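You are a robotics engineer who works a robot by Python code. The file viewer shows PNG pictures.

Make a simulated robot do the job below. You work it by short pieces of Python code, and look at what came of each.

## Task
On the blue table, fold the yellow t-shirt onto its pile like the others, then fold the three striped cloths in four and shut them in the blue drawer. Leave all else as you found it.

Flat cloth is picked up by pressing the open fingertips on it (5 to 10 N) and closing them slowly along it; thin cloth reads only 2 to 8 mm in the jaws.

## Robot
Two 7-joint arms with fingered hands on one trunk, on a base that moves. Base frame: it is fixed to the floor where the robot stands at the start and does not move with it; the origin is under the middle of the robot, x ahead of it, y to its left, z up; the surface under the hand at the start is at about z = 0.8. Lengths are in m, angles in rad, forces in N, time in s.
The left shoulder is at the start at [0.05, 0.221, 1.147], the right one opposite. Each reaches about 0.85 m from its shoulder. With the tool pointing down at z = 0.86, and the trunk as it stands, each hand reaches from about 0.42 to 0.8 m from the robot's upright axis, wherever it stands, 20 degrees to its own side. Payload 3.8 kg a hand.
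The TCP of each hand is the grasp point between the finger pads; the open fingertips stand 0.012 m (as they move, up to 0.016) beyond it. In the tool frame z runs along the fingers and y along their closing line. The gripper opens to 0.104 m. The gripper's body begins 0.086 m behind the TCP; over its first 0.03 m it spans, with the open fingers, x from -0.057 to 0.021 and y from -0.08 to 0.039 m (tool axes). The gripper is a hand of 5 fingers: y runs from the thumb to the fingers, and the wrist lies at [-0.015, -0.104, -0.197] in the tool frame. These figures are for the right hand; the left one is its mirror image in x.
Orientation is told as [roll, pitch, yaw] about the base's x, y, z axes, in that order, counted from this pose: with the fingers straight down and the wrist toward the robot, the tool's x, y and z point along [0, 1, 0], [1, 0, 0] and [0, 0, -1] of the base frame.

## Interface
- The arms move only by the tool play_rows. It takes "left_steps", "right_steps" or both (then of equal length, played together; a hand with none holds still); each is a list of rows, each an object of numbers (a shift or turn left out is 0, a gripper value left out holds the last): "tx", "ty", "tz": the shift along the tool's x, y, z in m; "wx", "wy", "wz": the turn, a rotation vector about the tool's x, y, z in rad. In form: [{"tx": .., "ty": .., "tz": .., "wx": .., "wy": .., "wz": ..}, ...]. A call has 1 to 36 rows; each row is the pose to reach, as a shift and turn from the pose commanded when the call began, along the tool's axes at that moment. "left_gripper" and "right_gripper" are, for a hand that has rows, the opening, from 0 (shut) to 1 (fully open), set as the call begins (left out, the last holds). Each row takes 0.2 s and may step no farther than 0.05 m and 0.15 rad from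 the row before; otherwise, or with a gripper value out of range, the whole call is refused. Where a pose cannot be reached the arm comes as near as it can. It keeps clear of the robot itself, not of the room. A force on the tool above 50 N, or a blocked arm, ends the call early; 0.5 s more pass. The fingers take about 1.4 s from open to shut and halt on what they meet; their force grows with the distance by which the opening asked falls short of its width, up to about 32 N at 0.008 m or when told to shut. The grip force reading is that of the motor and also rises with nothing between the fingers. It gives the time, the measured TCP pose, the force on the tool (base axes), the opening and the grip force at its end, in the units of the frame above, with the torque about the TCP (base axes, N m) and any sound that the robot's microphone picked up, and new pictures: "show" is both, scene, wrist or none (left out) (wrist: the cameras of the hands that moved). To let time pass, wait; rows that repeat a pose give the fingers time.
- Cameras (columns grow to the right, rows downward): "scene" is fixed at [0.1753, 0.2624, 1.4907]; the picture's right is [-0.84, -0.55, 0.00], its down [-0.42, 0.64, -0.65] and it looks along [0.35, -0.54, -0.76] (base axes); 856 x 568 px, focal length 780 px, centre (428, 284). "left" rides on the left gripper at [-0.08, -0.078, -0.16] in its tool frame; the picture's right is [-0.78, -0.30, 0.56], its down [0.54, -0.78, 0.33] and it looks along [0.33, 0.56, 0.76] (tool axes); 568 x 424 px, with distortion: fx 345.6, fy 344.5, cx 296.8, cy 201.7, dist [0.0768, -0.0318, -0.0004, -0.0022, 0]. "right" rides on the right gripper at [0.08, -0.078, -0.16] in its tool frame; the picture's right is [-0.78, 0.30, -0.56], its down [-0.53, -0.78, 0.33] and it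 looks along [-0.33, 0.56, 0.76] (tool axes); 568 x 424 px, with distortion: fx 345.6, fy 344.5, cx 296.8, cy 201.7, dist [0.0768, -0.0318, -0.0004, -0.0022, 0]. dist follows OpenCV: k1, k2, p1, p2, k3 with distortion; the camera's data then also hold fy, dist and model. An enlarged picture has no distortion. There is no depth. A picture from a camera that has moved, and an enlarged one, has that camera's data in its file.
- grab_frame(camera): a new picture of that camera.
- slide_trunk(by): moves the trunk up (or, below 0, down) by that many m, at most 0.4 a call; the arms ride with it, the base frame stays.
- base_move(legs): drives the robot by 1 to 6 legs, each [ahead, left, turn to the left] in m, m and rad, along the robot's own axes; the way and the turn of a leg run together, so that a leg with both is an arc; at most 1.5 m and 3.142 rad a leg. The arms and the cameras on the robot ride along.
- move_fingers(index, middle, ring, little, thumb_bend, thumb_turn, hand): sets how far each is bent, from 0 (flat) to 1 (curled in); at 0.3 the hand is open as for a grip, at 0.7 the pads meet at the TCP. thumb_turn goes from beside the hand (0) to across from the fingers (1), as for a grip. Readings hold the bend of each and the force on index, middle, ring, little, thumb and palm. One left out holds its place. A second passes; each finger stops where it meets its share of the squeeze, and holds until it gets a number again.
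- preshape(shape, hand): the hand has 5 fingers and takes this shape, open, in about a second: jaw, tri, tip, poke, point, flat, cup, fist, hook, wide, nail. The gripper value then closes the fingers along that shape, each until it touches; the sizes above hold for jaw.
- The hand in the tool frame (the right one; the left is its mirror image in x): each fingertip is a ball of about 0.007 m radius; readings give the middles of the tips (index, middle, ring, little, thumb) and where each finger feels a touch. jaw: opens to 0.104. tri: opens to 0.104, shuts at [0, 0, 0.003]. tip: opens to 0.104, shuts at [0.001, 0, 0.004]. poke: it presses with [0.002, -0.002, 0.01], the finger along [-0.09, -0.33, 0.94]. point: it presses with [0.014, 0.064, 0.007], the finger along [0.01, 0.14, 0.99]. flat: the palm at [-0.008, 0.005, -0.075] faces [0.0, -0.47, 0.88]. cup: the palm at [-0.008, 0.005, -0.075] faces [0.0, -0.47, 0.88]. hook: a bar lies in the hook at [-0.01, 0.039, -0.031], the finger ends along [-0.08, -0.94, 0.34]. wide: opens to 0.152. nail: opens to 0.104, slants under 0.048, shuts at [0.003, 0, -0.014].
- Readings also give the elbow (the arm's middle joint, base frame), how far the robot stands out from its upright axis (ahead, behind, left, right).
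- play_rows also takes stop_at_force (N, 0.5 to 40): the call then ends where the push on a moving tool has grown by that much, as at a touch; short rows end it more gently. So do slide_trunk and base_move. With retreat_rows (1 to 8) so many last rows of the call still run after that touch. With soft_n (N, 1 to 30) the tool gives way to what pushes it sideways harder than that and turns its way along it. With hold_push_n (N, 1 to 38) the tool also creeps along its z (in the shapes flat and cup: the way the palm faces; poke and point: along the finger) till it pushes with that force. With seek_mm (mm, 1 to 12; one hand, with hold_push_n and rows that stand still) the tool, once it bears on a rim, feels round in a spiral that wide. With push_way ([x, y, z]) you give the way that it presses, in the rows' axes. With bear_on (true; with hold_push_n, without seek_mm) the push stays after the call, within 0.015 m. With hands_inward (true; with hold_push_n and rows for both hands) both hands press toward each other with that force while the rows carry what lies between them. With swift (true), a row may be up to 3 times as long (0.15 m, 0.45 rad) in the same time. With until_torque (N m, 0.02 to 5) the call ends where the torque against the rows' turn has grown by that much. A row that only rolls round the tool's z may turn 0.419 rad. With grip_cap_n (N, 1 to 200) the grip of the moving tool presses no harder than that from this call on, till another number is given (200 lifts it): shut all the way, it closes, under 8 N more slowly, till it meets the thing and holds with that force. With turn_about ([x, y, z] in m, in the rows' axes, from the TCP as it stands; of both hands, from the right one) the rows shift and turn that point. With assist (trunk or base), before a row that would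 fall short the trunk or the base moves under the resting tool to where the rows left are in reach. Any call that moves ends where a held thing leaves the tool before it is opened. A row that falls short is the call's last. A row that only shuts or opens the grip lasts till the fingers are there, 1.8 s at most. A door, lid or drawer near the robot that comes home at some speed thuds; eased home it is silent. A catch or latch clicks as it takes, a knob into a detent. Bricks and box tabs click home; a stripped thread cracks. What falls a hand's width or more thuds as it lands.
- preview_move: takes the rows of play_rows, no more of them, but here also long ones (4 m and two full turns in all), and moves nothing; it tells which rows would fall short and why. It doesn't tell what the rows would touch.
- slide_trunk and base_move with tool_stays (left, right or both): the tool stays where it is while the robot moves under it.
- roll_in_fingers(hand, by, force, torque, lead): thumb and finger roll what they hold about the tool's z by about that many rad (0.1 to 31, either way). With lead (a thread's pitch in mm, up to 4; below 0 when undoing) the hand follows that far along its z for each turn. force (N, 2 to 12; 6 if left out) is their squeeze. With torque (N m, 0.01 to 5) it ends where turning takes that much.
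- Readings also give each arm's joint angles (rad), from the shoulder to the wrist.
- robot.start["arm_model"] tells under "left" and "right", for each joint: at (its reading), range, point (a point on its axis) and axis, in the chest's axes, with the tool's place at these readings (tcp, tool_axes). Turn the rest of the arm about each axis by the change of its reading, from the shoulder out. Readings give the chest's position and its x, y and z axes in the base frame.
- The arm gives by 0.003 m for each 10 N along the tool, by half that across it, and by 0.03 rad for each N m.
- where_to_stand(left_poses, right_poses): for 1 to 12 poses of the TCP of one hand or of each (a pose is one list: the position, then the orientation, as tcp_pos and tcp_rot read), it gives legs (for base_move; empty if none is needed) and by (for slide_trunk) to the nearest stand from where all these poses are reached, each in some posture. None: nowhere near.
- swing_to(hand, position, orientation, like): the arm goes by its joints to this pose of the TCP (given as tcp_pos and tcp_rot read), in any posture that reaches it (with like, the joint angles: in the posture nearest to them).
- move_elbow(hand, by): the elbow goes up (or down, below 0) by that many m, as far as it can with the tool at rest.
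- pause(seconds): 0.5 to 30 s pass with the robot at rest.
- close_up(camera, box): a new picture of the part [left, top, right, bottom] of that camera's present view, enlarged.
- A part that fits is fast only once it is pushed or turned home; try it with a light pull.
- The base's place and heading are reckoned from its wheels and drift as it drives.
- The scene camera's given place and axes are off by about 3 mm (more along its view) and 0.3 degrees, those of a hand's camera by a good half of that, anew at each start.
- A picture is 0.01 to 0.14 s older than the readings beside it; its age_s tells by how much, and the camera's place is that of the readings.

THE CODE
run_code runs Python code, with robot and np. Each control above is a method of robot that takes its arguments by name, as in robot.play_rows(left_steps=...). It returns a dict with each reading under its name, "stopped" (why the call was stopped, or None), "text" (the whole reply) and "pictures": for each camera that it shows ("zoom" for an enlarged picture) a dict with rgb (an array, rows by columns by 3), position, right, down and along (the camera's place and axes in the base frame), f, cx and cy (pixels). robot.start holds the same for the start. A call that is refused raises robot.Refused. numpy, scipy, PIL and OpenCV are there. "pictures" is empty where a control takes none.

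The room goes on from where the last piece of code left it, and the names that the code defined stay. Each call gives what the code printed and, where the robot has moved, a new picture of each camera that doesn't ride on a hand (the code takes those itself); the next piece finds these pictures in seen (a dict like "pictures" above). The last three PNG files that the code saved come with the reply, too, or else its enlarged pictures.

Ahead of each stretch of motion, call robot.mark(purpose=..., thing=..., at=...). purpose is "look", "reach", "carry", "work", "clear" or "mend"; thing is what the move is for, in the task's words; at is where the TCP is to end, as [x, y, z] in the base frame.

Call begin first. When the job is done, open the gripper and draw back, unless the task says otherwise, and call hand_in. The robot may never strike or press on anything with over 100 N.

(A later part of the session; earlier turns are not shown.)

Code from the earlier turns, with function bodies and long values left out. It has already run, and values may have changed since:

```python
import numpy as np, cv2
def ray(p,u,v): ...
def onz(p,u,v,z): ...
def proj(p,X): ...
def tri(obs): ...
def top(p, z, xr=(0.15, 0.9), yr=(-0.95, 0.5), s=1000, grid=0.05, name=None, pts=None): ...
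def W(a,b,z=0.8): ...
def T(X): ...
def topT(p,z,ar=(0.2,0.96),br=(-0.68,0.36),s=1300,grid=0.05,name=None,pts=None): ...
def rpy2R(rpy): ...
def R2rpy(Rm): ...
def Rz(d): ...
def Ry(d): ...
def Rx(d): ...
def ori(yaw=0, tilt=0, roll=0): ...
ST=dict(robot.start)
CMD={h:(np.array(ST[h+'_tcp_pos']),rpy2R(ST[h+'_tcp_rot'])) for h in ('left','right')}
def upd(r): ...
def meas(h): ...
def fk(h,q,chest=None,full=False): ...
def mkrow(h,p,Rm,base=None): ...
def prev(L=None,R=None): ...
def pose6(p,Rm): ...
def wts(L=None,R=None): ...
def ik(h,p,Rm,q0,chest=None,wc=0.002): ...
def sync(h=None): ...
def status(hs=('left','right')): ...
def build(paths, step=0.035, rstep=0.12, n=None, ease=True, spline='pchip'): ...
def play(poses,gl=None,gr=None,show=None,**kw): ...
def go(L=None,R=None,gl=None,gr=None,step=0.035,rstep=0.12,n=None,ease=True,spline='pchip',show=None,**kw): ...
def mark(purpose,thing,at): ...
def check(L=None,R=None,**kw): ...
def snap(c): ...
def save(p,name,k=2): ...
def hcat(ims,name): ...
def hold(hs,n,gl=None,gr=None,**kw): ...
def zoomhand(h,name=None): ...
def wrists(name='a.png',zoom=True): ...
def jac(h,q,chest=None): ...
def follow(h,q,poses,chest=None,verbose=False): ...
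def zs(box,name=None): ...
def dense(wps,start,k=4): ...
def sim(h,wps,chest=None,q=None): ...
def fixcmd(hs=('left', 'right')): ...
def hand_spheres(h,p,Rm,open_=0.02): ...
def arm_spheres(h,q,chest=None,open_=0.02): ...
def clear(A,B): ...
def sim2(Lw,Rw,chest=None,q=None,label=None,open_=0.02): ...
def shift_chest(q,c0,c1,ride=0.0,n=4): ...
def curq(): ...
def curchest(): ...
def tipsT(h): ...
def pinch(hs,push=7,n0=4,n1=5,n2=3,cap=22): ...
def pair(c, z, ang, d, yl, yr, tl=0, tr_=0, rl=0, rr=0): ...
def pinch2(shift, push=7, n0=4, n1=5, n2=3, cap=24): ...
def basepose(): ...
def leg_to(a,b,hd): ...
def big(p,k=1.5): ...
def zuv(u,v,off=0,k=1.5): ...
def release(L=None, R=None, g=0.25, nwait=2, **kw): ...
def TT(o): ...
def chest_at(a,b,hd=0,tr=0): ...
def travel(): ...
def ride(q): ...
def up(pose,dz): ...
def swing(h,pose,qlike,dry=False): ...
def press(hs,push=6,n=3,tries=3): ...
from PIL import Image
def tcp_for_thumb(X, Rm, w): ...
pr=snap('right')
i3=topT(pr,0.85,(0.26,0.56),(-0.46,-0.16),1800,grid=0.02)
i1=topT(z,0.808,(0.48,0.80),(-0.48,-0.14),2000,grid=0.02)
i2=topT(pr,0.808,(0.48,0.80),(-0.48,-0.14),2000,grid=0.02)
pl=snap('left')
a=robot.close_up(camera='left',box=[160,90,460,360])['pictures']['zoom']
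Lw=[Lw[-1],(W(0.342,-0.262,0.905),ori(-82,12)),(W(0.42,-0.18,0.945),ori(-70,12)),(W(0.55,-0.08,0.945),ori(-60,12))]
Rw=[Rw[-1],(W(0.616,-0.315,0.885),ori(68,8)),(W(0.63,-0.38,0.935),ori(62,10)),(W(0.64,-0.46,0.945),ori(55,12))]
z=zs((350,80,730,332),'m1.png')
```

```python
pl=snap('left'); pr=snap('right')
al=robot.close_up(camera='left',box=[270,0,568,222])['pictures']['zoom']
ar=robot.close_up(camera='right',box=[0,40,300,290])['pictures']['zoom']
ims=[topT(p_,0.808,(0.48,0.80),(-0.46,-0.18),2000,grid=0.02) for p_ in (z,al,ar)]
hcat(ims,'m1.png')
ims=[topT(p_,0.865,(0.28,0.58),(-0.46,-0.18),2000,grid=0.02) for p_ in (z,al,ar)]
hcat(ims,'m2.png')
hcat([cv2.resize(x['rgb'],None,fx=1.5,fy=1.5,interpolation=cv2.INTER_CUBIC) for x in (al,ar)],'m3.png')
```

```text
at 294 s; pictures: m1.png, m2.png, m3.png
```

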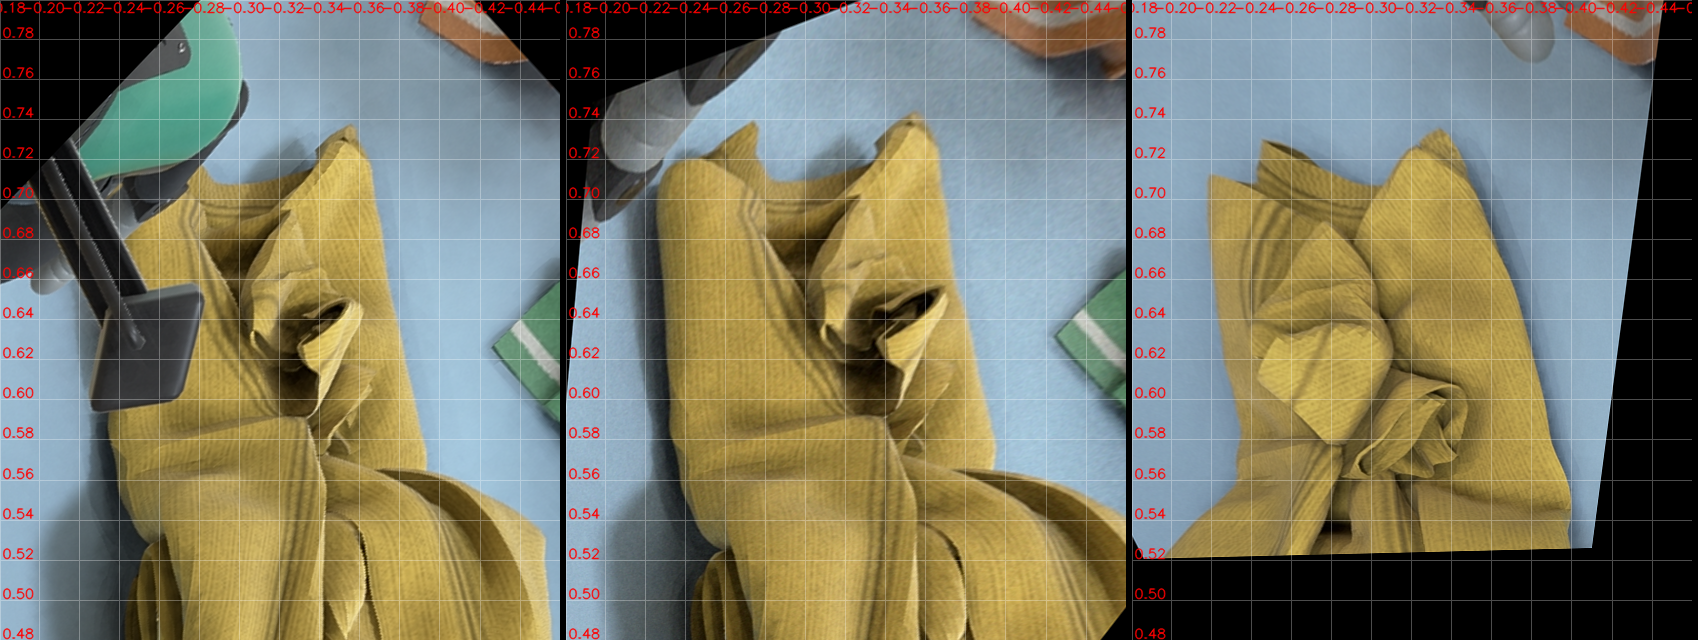

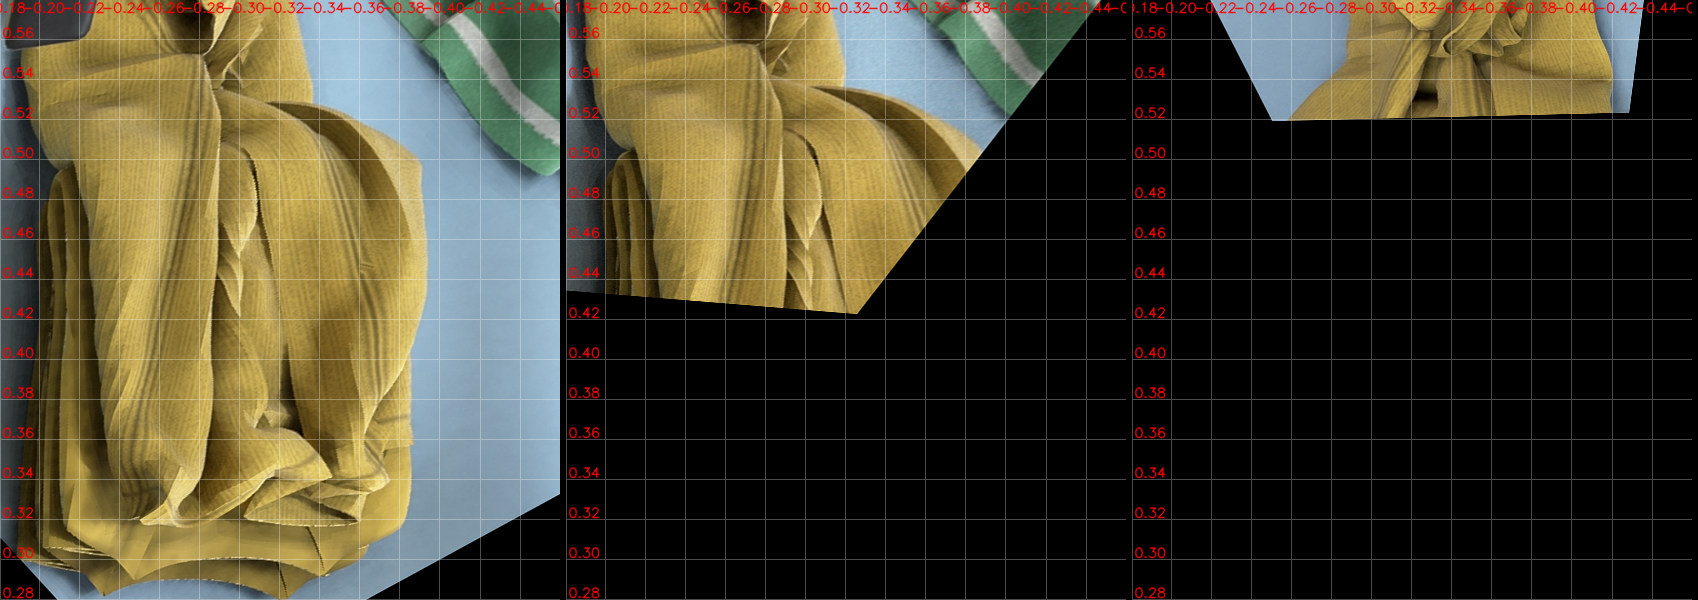

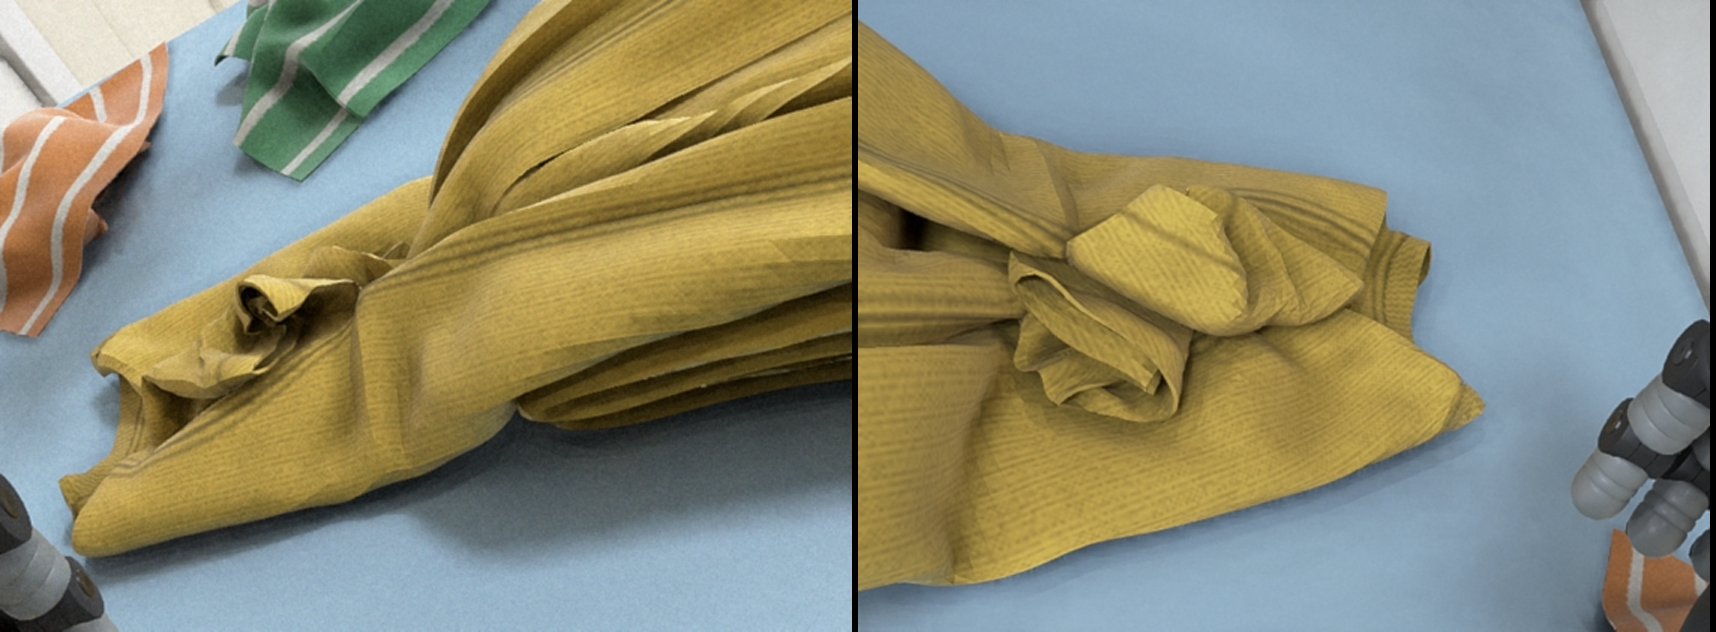

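```python
mark('work','yellow t-shirt, sleeves',W(0.60,-0.47,0.84))
upd(robot.preshape(shape='flat',hand='right')); sync(); status(['right'])
print(ST['right_fingertips']); print(tipsT('right'))
pr=snap('right'); Image.fromarray(pr['rgb']).save('a.png')
```

```text
right T [ 0.643  -0.4587  0.9468] cmd [ 0.643  -0.4587  0.9468] yaw/tilt/roll [55.3 11.7  0.1] F [-0.4  0.  -0.7] w 0.0961 gf 0.1 ff [0.0, 0.0, 0.0, 0.1, 0.0, 0.0] q [1.065, 0.672, -0.698, 1.077, 1.583, -1.15, -0.901]
t 294.8 stopped None base [-0.0027 -0.2231] -0.13 chest [-0.005  -0.223   1.2042] bow 5.0 [-0.276, 0.18]
[[0.0103, 0.0917, -0.0192], [-0.0113, 0.0987, -0.0134], [-0.0318, 0.0904, -0.015], [-0.0543, 0.0716, -0.0323], [0.0456, 0.0545, -0.0473]]
[[ 0.6835 -0.3822  0.9842]
 [ 0.7058 -0.3879  0.9799]
 [ 0.7179 -0.4065  0.9798]
 [ 0.7239 -0.4374  0.9929]
 [ 0.6305 -0.3967  1.0042]]
at 295 s; pictures: scene, a.png
```

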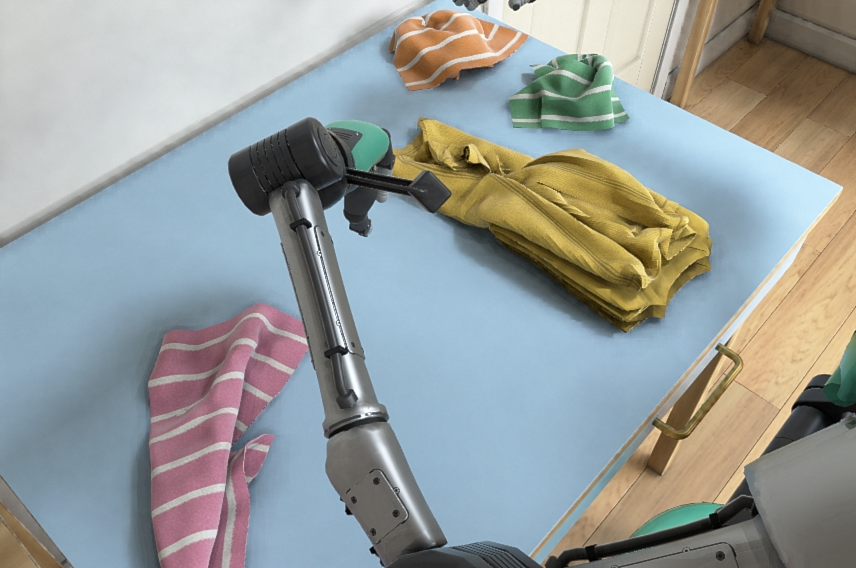

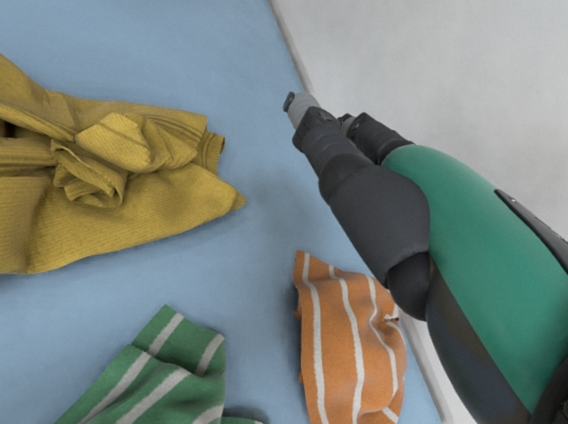

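```python
MID=np.array([-0.0113,0.0987,-0.0134])
def flatpose(a,b,z,yaw,tilt=5,roll=0):
    Rm=ori(yaw,tilt,roll); return (W(a,b,z)-Rm@MID,Rm)
for tr in (-0.06,-0.09,-0.11):
    ch=chest_at(-0.0027,-0.2231,0,tr); q=shift_chest(curq(),curchest(),ch)
    Rw=[flatpose(0.645,-0.285,0.89,75),flatpose(0.645,-0.297,0.835,75),flatpose(0.648,-0.36,0.824,75),flatpose(0.652,-0.415,0.818,75),flatpose(0.655,-0.43,0.87,70),(W(0.705,-0.39,0.86),ori(40,3)),(W(0.705,-0.39,0.812),ori(40,3)),(W(0.67,-0.395,0.93),ori(42,3)),(W(0.57,-0.40,1.0),ori(45,3))]
    L0=CMD['left']
    Lw=[L0]*5+[(W(0.705,-0.265,0.86),ori(-40,3)),(W(0.705,-0.265,0.812),ori(-40,3)),(W(0.67,-0.26,0.93),ori(-42,3)),(W(0.57,-0.26,1.0),ori(-45,3))]
    q2=sim2(Lw,Rw,chest=ch,q=q,label=str(tr),open_=0.03)
    for back in (0.12,0.16):
        ch2=chest_at(-0.0027-back,-0.2231,0,tr)
        sim2([(W(0.57-back,-0.26,1.0),ori(-45,3)),(W(0.38,-0.26,0.96),ori(-45,0)),(W(0.345,-0.26,0.905),ori(-45,-5))],[(W(0.57-back,-0.40,1.0),ori(45,3)),(W(0.38,-0.40,0.96),ori(45,0)),(W(0.345,-0.40,0.905),ori(45,-5))],chest=ch2,q=q2,label=f'   back {back}')
```

```text
-0.06 l: err 0.000@5 marg 0.45 j2@6 elb [0.27 0.17 0.96] | r: err 0.000@3 marg 0.56 j6@8 elb [ 0.28 -0.6   0.95] |  clear (0.042, 3, 3) @ 5
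   back 0.12 l: err 0.000@2 marg 0.39 j6@2 elb [0.2  0.08 0.95] | r: err 0.000@2 marg 0.36 j4@2 elb [ 0.08 -0.7   1.  ] |  clear (0.048, 3, 3) @ 2
   back 0.16 l: err 0.000@2 marg 0.44 j6@2 elb [0.17 0.08 0.96] | r: err 0.000@2 marg 0.52 j4@2 elb [ 0.06 -0.68  1.  ] |  clear (0.048, 3, 3) @ 2
-0.09 l: err 0.000@5 marg 0.42 j6@8 elb [0.29 0.18 0.93] | r: err 0.000@3 marg 0.48 j6@8 elb [ 0.29 -0.61  0.93] |  clear (0.042, 3, 3) @ 5
   back 0.12 l: err 0.000@2 marg 0.33 j6@2 elb [0.22 0.08 0.94] | r: err 0.000@2 marg 0.33 j4@2 elb [ 0.09 -0.7   0.98] |  clear (0.048, 3, 3) @ 2
   back 0.16 l: err 0.000@2 marg 0.38 j6@2 elb [0.19 0.07 0.94] | r: err 0.000@2 marg 0.48 j6@0 elb [ 0.08 -0.68  0.97] |  clear (0.048, 3, 3) @ 2
-0.11 l: err 0.000@5 marg 0.39 j6@8 elb [0.3  0.18 0.92] | r: err 0.000@3 marg 0.43 j6@8 elb [ 0.3  -0.62  0.91] |  clear (0.042, 3, 3) @ 5
   back 0.12 l: err 0.000@2 marg 0.28 j6@2 elb [0.23 0.08 0.93] | r: err 0.000@2 marg 0.33 j4@2 elb [ 0.11 -0.7   0.96] |  clear (0.048, 3, 3) @ 2
   back 0.16 l: err 0.000@2 marg 0.33 j6@2 elb [0.2  0.07 0.93] | r: err 0.000@2 marg 0.43 j6@0 elb [ 0.09 -0.68  0.95] |  clear (0.048, 3, 3) @ 2
at 295 s; pictures: none, as the robot has not moved
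```

```python
upd(robot.slide_trunk(by=-0.11,tool_stays='both')); sync(); status(); print(ST['right_fingertips'])
MID=np.array(ST['right_fingertips'][1])
Rw=[flatpose(0.655,-0.30,0.915,70),flatpose(0.645,-0.284,0.87,75),flatpose(0.645,-0.295,0.835,75)]
sim2([CMD['left']]*3,Rw,open_=0.06)
go(R=Rw,step=0.03)
status(['right']); print(tipsT('right'))
al=robot.close_up(camera='left',box=[270,0,568,222])['pictures']['zoom']
z=zs((380,60,600,206))
hcat([al['rgb'],z['rgb']],'a.png')
```

```text
left T [ 0.5497 -0.0801  0.9463] cmd [ 0.5497 -0.0801  0.9463] yaw/tilt/roll [-60.1  11.5   0.2] F [-0.   0.1  0.1] w 0.0281 gf 0.1 ff [0.1, 0.0, 0.0, 0.0, 0.0, 0.0] q [1.068, 0.824, -0.532, 1.833, 1.485, -1.304, -0.358]
right T [ 0.6422 -0.4593  0.948 ] cmd [ 0.6422 -0.4593  0.948 ] yaw/tilt/roll [55.2 11.8  0. ] F [-0.3 -0.  -0.9] w 0.0 gf 0.1 ff [0.0, 0.1, 0.0, 0.1, 0.1, 0.1] q [1.292, 0.812, -0.654, 1.347, 1.602, -1.3, -0.648]
t 297.1 stopped None base [-0.0027 -0.2231] -0.13 chest [ 0.0322 -0.2232  1.0911] bow 12.5 [-0.166, 0.29]
[[0.0121, 0.0956, -0.0246], [-0.0115, 0.1057, -0.0199], [-0.0327, 0.0965, -0.0231], [-0.0549, 0.0755, -0.0354], [0.0395, 0.057, -0.0466]]
 l: err 0.000@0 marg 0.68 j4@0 elb [0.24 0.2  0.96] | r: err 0.000@1 marg 0.65 j6@0 elb [ 0.28 -0.61  0.96] |  clear (0.212, 0, 3) @ 1
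right T [ 0.6069 -0.3923  0.8047] cmd [ 0.6071 -0.3921  0.806 ] yaw/tilt/roll [75.2  4.8  0.2] F [ 0.1  0.8 -0.8] w 0.0 gf 0.0 ff [0.0, 0.0, 0.0, 0.0, 0.0, 0.1] q [1.138, 0.663, -0.763, 1.292, 1.576, -1.312, -0.967]
t 299.1 stopped None base [-0.0027 -0.2231] -0.13 chest [ 0.0325 -0.2231  1.0911] bow 12.5 [-0.166, 0.29]
[[ 0.6192 -0.2992  0.8373]
 [ 0.6446 -0.2951  0.8334]
 [ 0.6627 -0.3097  0.8357]
 [ 0.6786 -0.3366  0.8461]
 [ 0.5824 -0.3311  0.856 ]]
at 299 s; pictures: scene, a.png
```

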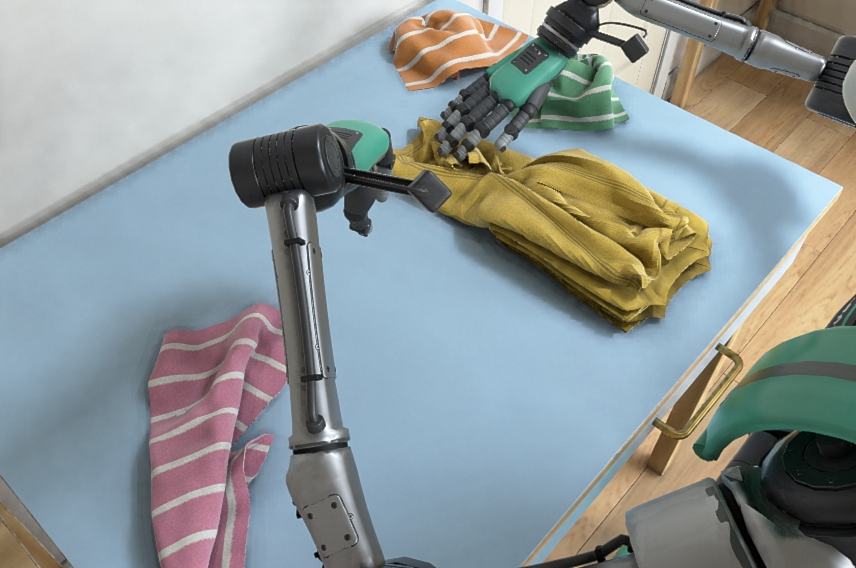

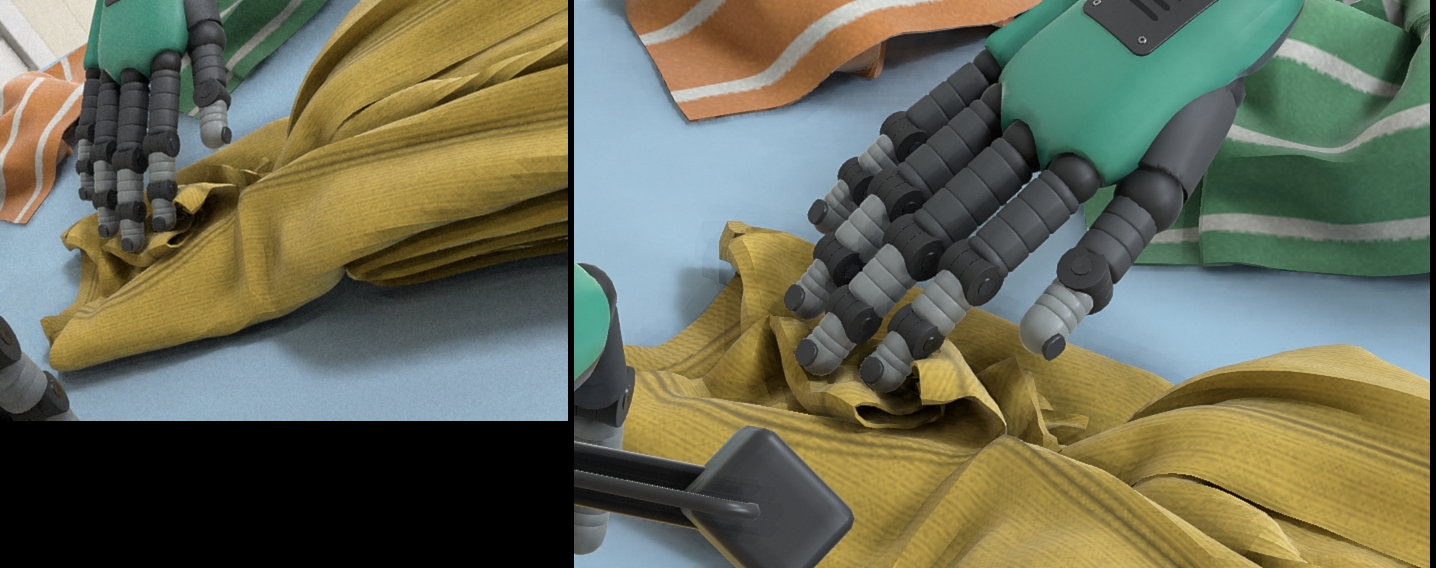

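```python
Rw=[flatpose(0.645,-0.315,0.828,75),flatpose(0.647,-0.36,0.824,75)]
mark('work','yellow t-shirt, sleeves',Rw[-1][0])
go(R=Rw,step=0.014)
status(['right'])
al=robot.close_up(camera='left',box=[270,0,568,222])['pictures']['zoom']
z=zs((380,60,600,206))
hcat([al['rgb'],z['rgb']],'a.png')
```

```text
right T [ 0.6092 -0.4566  0.7942] cmd [ 0.6091 -0.4571  0.795 ] yaw/tilt/roll [75.2  4.8  0.2] F [ 0.1  0.3 -1.1] w 0.0 gf 0.1 ff [0.0, 0.0, 0.0, 0.1, 0.0, 0.0] q [1.136, 0.735, -0.74, 1.192, 1.653, -1.356, -1.121]
t 300.9 stopped None base [-0.0027 -0.2231] -0.13 chest [ 0.033  -0.2231  1.0896] bow 12.6 [-0.166, 0.29]
at 301 s; pictures: scene, a.png
```

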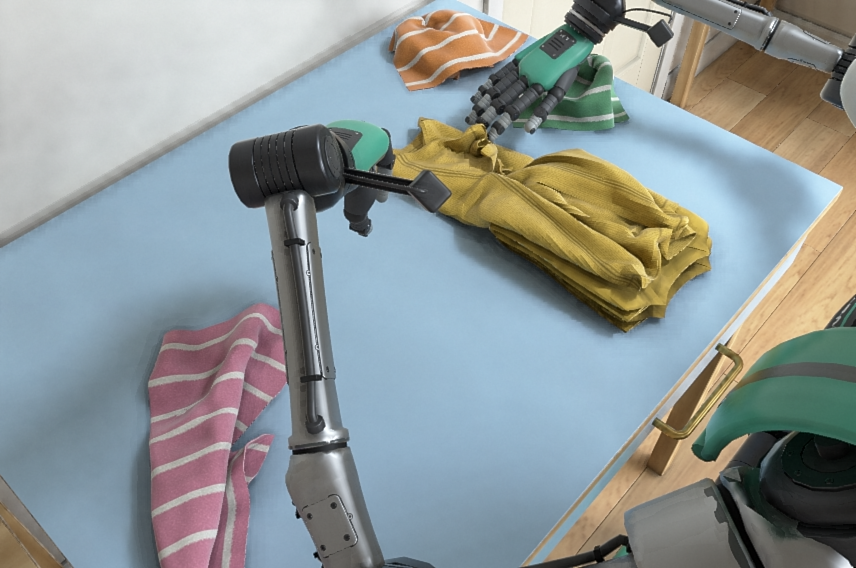

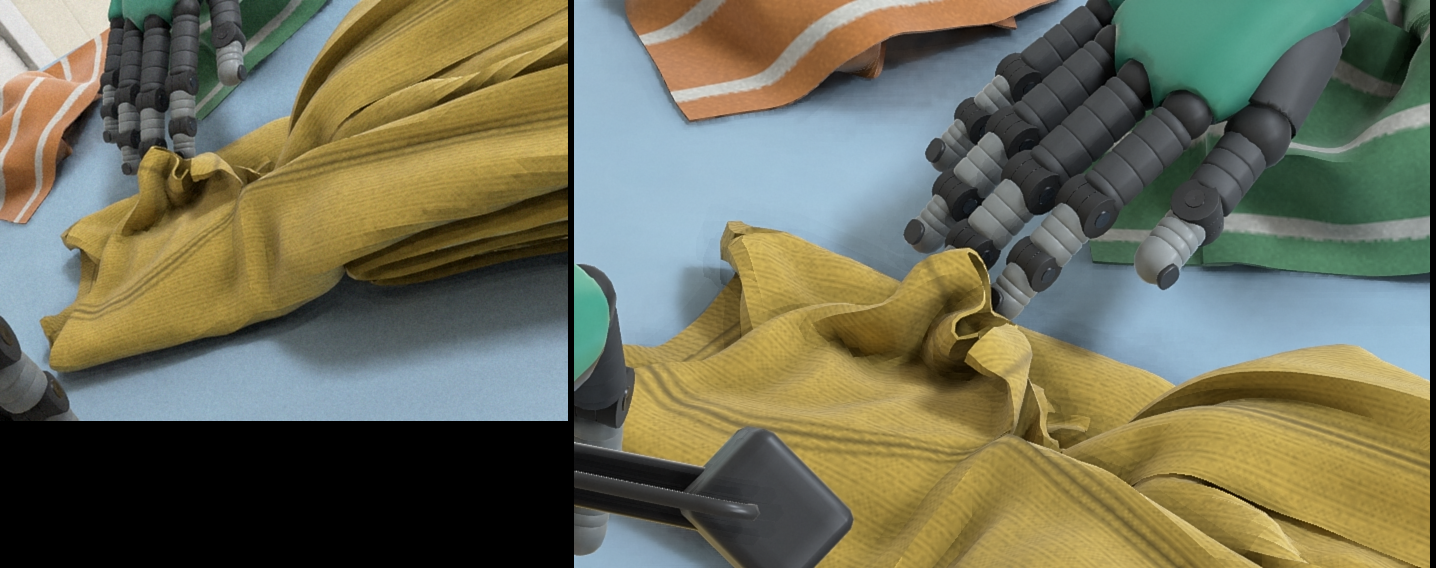

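```python
Rw=[flatpose(0.649,-0.378,0.826,75),flatpose(0.655,-0.375,0.865,75),flatpose(0.66,-0.33,0.878,75),flatpose(0.662,-0.308,0.85,75),flatpose(0.663,-0.325,0.826,75),flatpose(0.666,-0.355,0.817,75),flatpose(0.668,-0.385,0.814,75)]
sim2([CMD['left']]*len(Rw),Rw,open_=0.06)
mark('work','yellow t-shirt, sleeves',Rw[-1][0])
go(R=Rw,step=0.02)
status(['right'])
al=robot.close_up(camera='left',box=[270,0,568,222])['pictures']['zoom']
z=zs((380,60,600,206))
hcat([al['rgb'],z['rgb']],'a.png')
```

```text
l: err 0.000@0 marg 0.68 j4@0 elb [0.25 0.2  0.96] | r: err 0.000@6 marg 0.58 j6@1 elb [ 0.29 -0.6   0.96] |  clear (0.244, 0, 3) @ 3
right T [ 0.63   -0.4826  0.7843] cmd [ 0.6301 -0.4821  0.785 ] yaw/tilt/roll [75.2  4.9  0.3] F [-0.2  0.6 -1. ] w 0.0 gf 0.1 ff [0.0, 0.1, 0.0, 0.0, 0.1, 0.1] q [1.197, 0.667, -0.73, 0.976, 1.641, -1.401, -1.255]
t 304.1 stopped None base [-0.0027 -0.2231] -0.13 chest [ 0.0328 -0.2233  1.0899] bow 12.6 [-0.166, 0.29]
at 304 s; pictures: scene, a.png
```

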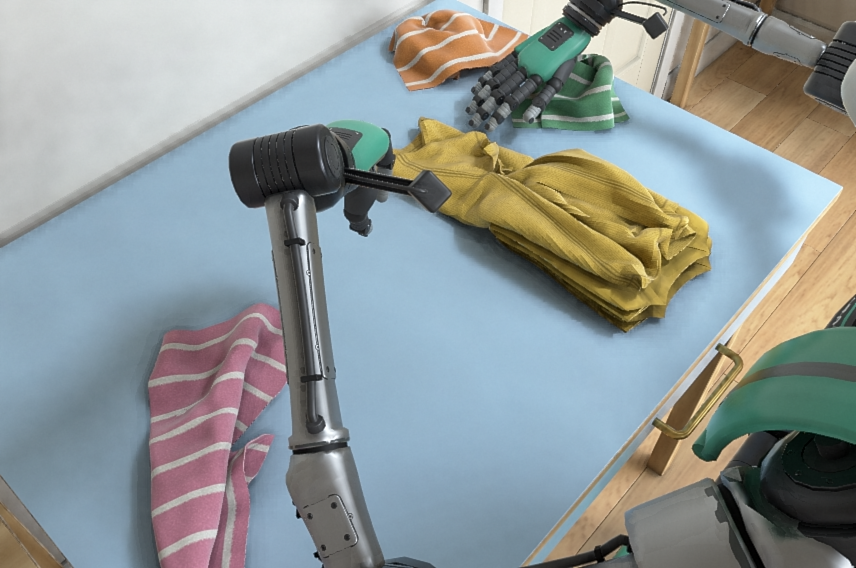

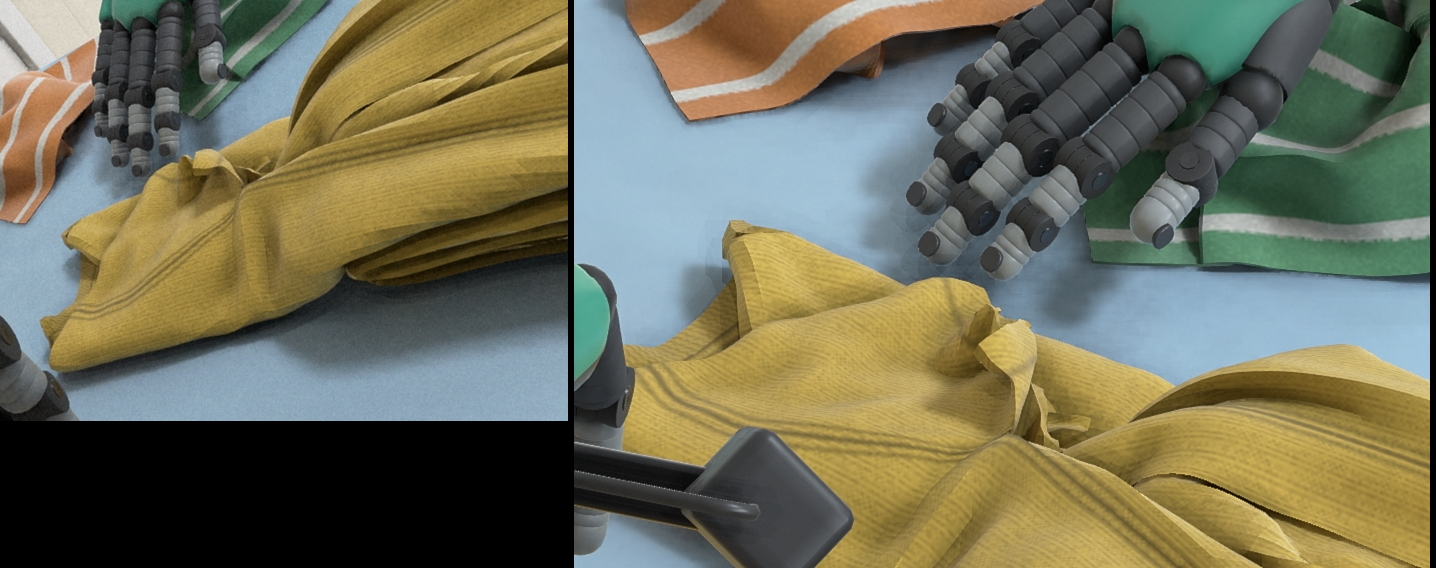

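```python
RL=ori(-38,3)
Lw=[(W(0.62,-0.15,0.93),ori(-52,8)),(W(0.69,-0.235,0.89),ori(-41,4)),(W(0.702,-0.25,0.86),RL)]
Rw=[flatpose(0.675,-0.385,0.84,72),flatpose(0.692,-0.355,0.865,66),flatpose(0.70,-0.333,0.85,62)]
sim2(Lw,Rw,open_=0.06)
mark('reach','yellow t-shirt, shoulder corners',W(0.702,-0.25,0.812))
go(L=Lw,R=Rw,gl=0.35,step=0.035)
status(); print(tipsT('left')); print(tipsT('right'))
a2=robot.close_up(camera='left',box=[190,100,480,350])['pictures']['zoom']
im=a2['rgb'].copy()
for X in list(tipsT('left')[[0,1,2,4]])+[tipsT('right')[1]]:
    X=W(X[0],X[1],0.812); uv=proj(a2,X); cv2.circle(im,(int(uv[0]),int(uv[1])),5,(255,0,0),1)
Image.fromarray(cv2.resize(im,None,fx=2,fy=2,interpolation=cv2.INTER_CUBIC)).save('m1.png')
```

```text
l: err 0.000@1 marg 0.52 j2@2 elb [0.28 0.17 0.96] | r: err 0.000@2 marg 0.61 j6@0 elb [ 0.28 -0.61  0.96] |  clear (0.095, 3, 4) @ 2
left T [ 0.7021 -0.2508  0.8599] cmd [ 0.702 -0.25   0.86 ] yaw/tilt/roll [-37.9   3.1  -0.1] F [0.3 0.  0.1] w 0.0372 gf 0.0 ff [0.0, 0.1, 0.0, 0.1, 0.0, 0.1] q [1.41, 0.113, -0.908, 0.983, 0.908, -1.117, -0.014]
right T [ 0.6407 -0.419   0.8203] cmd [ 0.6412 -0.419   0.821 ] yaw/tilt/roll [62.3  4.7  0.1] F [-0.4  0.1 -1.3] w 0.0 gf 0.0 ff [0.0, 0.1, 0.0, 0.1, 0.1, 0.1] q [1.194, 0.686, -0.777, 1.248, 1.522, -1.229, -0.805]
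t 306.5 stopped None base [-0.0027 -0.2231] -0.13 chest [ 0.0329 -0.2232  1.0895] bow 12.6 [-0.166, 0.29]
[[ 0.7187 -0.2708  0.8571]
 [ 0.7291 -0.2573  0.8575]
 [ 0.7381 -0.2447  0.8607]
 [ 0.7484 -0.2335  0.873 ]
 [ 0.6815 -0.2347  0.8557]]
[[ 0.6733 -0.3308  0.8527]
 [ 0.6991 -0.3325  0.8488]
 [ 0.7135 -0.3507  0.8512]
 [ 0.723  -0.3805  0.8617]
 [ 0.6304 -0.3538  0.8715]]
at 306 s; pictures: scene, m1.png
```

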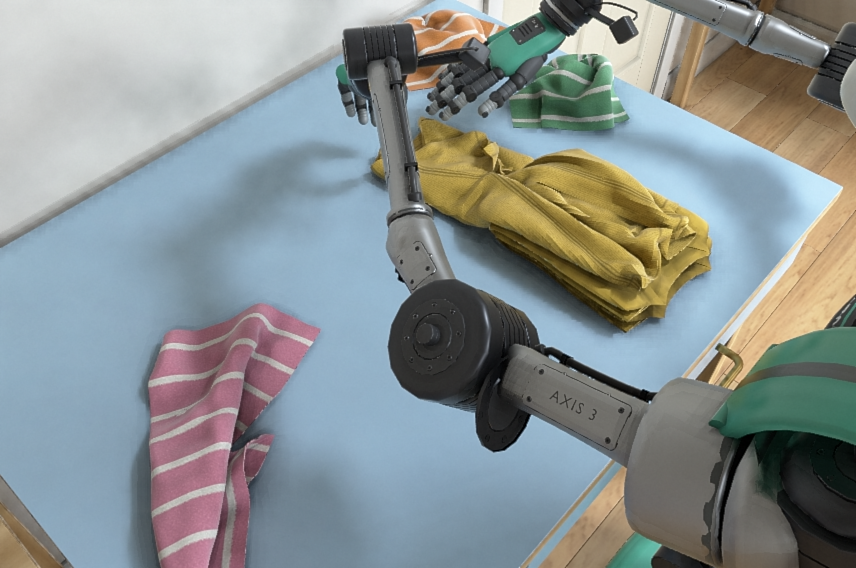

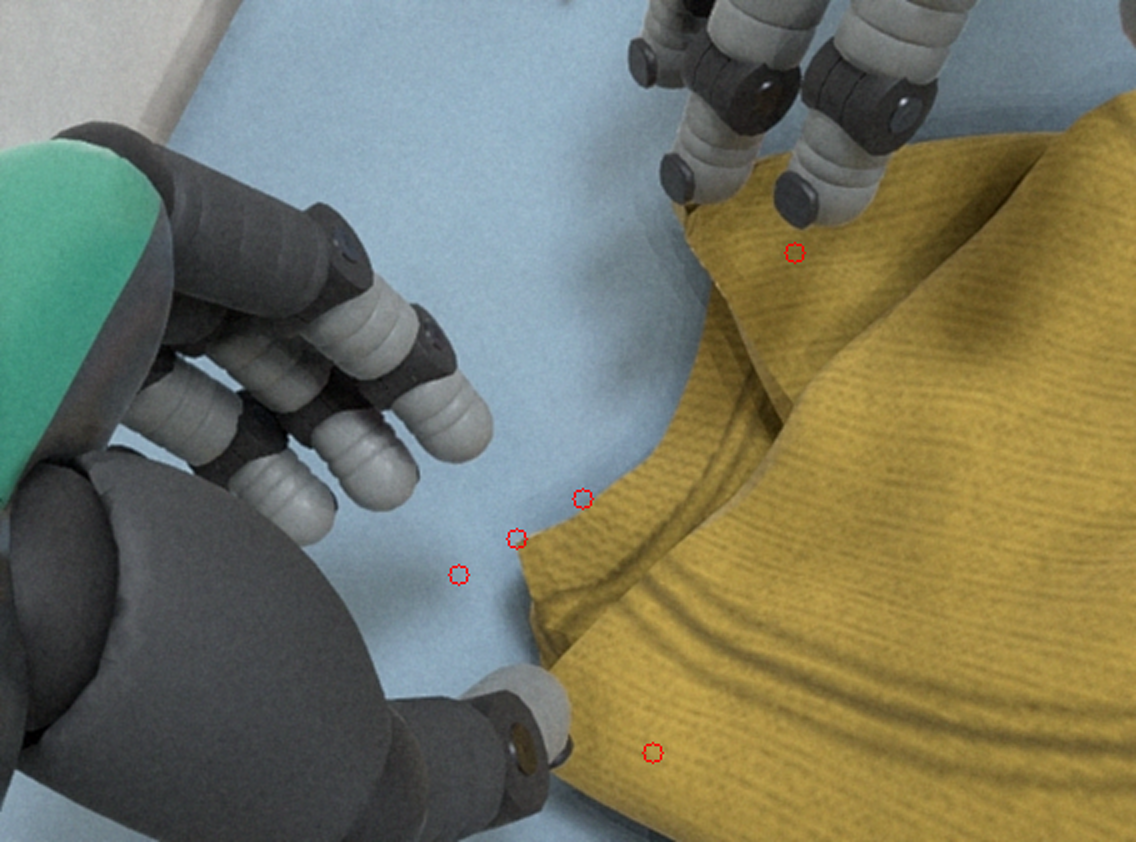

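```python
go(L=[(W(0.70,-0.248,0.83),RL),(W(0.70,-0.248,0.816),RL)],step=0.016)
hold(['left'],4,hold_push_n=7); status(['left'])
if ST['left_wrist_force'][2]<5:
    hold(['left'],3,hold_push_n=7); status(['left'])
pinch2({'left':-0.006},push=7,n0=0,cap=18)
print(ST['left_fingertips'])
a3=robot.close_up(camera='left',box=[190,100,480,350])['pictures']['zoom']
ar=snap('right')
hcat([a3['rgb'],ar['rgb']],'a.png')
```

```text
left T [ 0.6999 -0.249   0.8152] cmd [ 0.6999 -0.249   0.8152] yaw/tilt/roll [-37.9   3.1   0. ] F [0.3 0.7 6.2] w 0.0365 gf 0.1 ff [0.0, 0.0, 0.0, 0.0, 0.0, 0.0] q [1.34, 0.115, -0.92, 0.965, 0.881, -1.042, -0.035]
t 309.1 stopped None base [-0.0027 -0.2231] -0.13 chest [ 0.0323 -0.223   1.0897] bow 12.6 [-0.166, 0.29]
  widths [0.0076]
left T [ 0.6956 -0.246   0.8149] cmd [ 0.6956 -0.246   0.8149] yaw/tilt/roll [-37.9   3.3  -0.1] F [-0.7 -0.1  6.2] w 0.0 gf 18.0 ff [0.1, 0.0, 0.0, 0.1, 0.0, 0.0] q [1.325, 0.138, -0.92, 1.011, 0.876, -1.049, -0.017]
t 311.5 stopped None base [-0.0027 -0.2231] -0.13 chest [ 0.0325 -0.2232  1.0896] bow 12.6 [-0.166, 0.29]
[[-0.0032, 0.0045, 0.0026], [0.0112, 0.0028, 0.0062], [0.0272, 0.0, 0.0001], [0.0432, 0.0013, -0.0116], [0.0014, -0.0117, 0.0038]]
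at 312 s; pictures: scene, a.png
```

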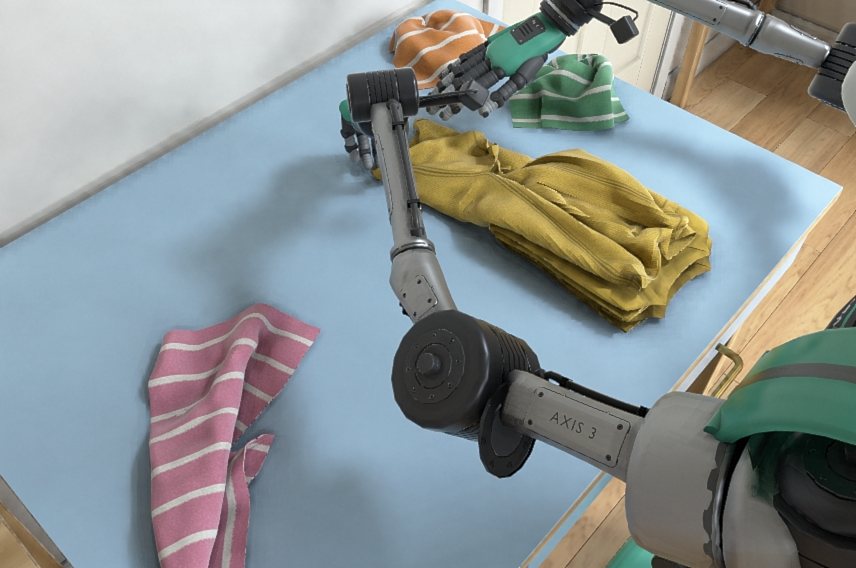

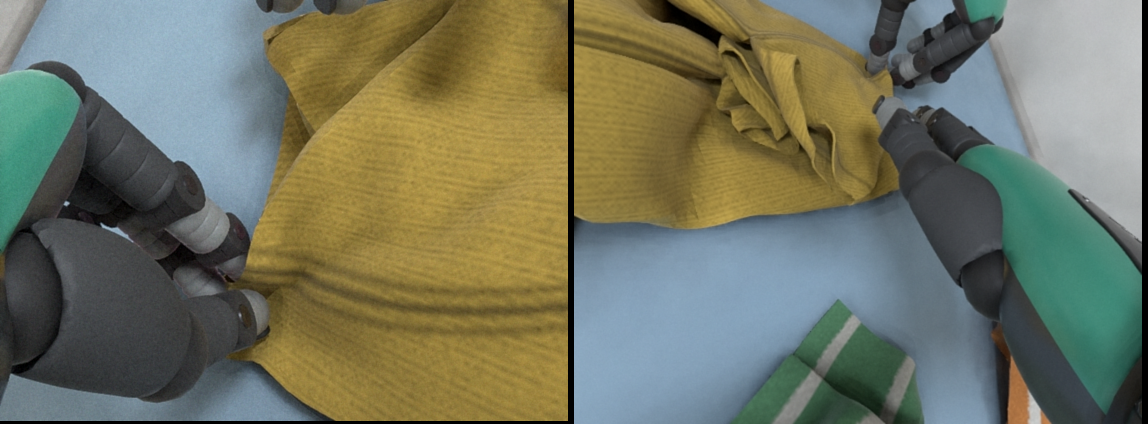

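```python
for uv in [(330,55),(275,35),(310,120),(420,15)]: print(uv,T(onz(a3,*uv,0.816)).round(3))
X=T(onz(a3,335,65,0.816)); print(X)
p0=flatpose(X[0],X[1],0.83,62); p1=flatpose(X[0],X[1],0.812,62)
mark('work','yellow t-shirt, right shoulder',flatpose(X[0]+0.004,X[1]-0.06,0.815,62)[0])
go(R=[p0],step=0.015)
go(R=[p1],step=0.006,stop_at_force=1.5); fixcmd(['right'])
status(['right']); print(tipsT('right')[1])
a4=robot.close_up(camera='left',box=[190,40,480,290])['pictures']['zoom']
Image.fromarray(a4['rgb']).save('a.png')
```

```text
(330, 55) [ 0.701 -0.33   0.816]
(275, 35) [ 0.729 -0.334  0.816]
(310, 120) [ 0.696 -0.305  0.816]
(420, 15) [ 0.675 -0.348  0.816]
[ 0.697  -0.3263  0.816 ]
right T [ 0.6373 -0.4127  0.782 ] cmd [ 0.6379 -0.4123  0.7827] yaw/tilt/roll [62.3  4.7 -0. ] F [0.2 0.2 0.5] w 0.0 gf 0.0 ff [0.0, 0.0, 0.0, 0.0, 0.1, 0.1] q [1.131, 0.667, -0.784, 1.229, 1.506, -1.168, -0.841]
t 314.0 stopped None base [-0.0027 -0.2231] -0.13 chest [ 0.0324 -0.223   1.0896] bow 12.6 [-0.166, 0.29]
[ 0.6957 -0.3262  0.8105]
at 314 s; pictures: scene, a.png
```

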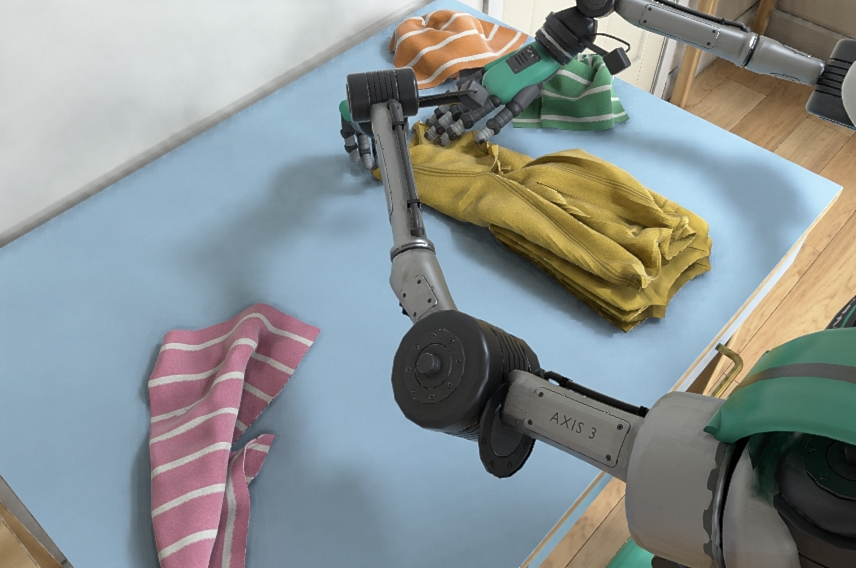

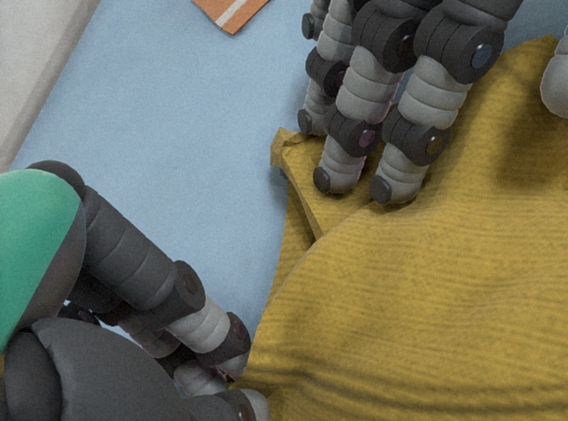

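```python
Rw=[flatpose(0.697,-0.355,0.8115,62),flatpose(0.698,-0.388,0.8105,62)]
go(R=Rw,step=0.012)
status()
a4=robot.close_up(camera='left',box=[190,0,520,260])['pictures']['zoom']
ar=snap('right')
z=zs((380,60,600,206))
hcat([a4['rgb'],z['rgb']],'a.png')
```

```text
left T [ 0.696  -0.2454  0.8151] cmd [ 0.6952 -0.2457  0.8107] yaw/tilt/roll [-37.9   3.3   0. ] F [0.7 0.4 6.2] w 0.0 gf 18.1 ff [0.0, 0.1, 0.1, 0.0, 0.1, 0.0] q [1.325, 0.14, -0.918, 1.011, 0.876, -1.049, -0.019]
right T [ 0.6392 -0.474   0.7815] cmd [ 0.6392 -0.474   0.7815] yaw/tilt/roll [62.3  4.7  0.1] F [-0.6 -0.  -0.1] w 0.0 gf 0.0 ff [0.0, 0.1, 0.0, 0.0, 0.1, 0.0] q [1.127, 0.717, -0.724, 1.129, 1.571, -1.23, -0.99]
t 315.8 stopped None base [-0.0027 -0.2231] -0.13 chest [ 0.0324 -0.2229  1.0896] bow 12.6 [-0.166, 0.29]
at 316 s; pictures: scene, a.png
```

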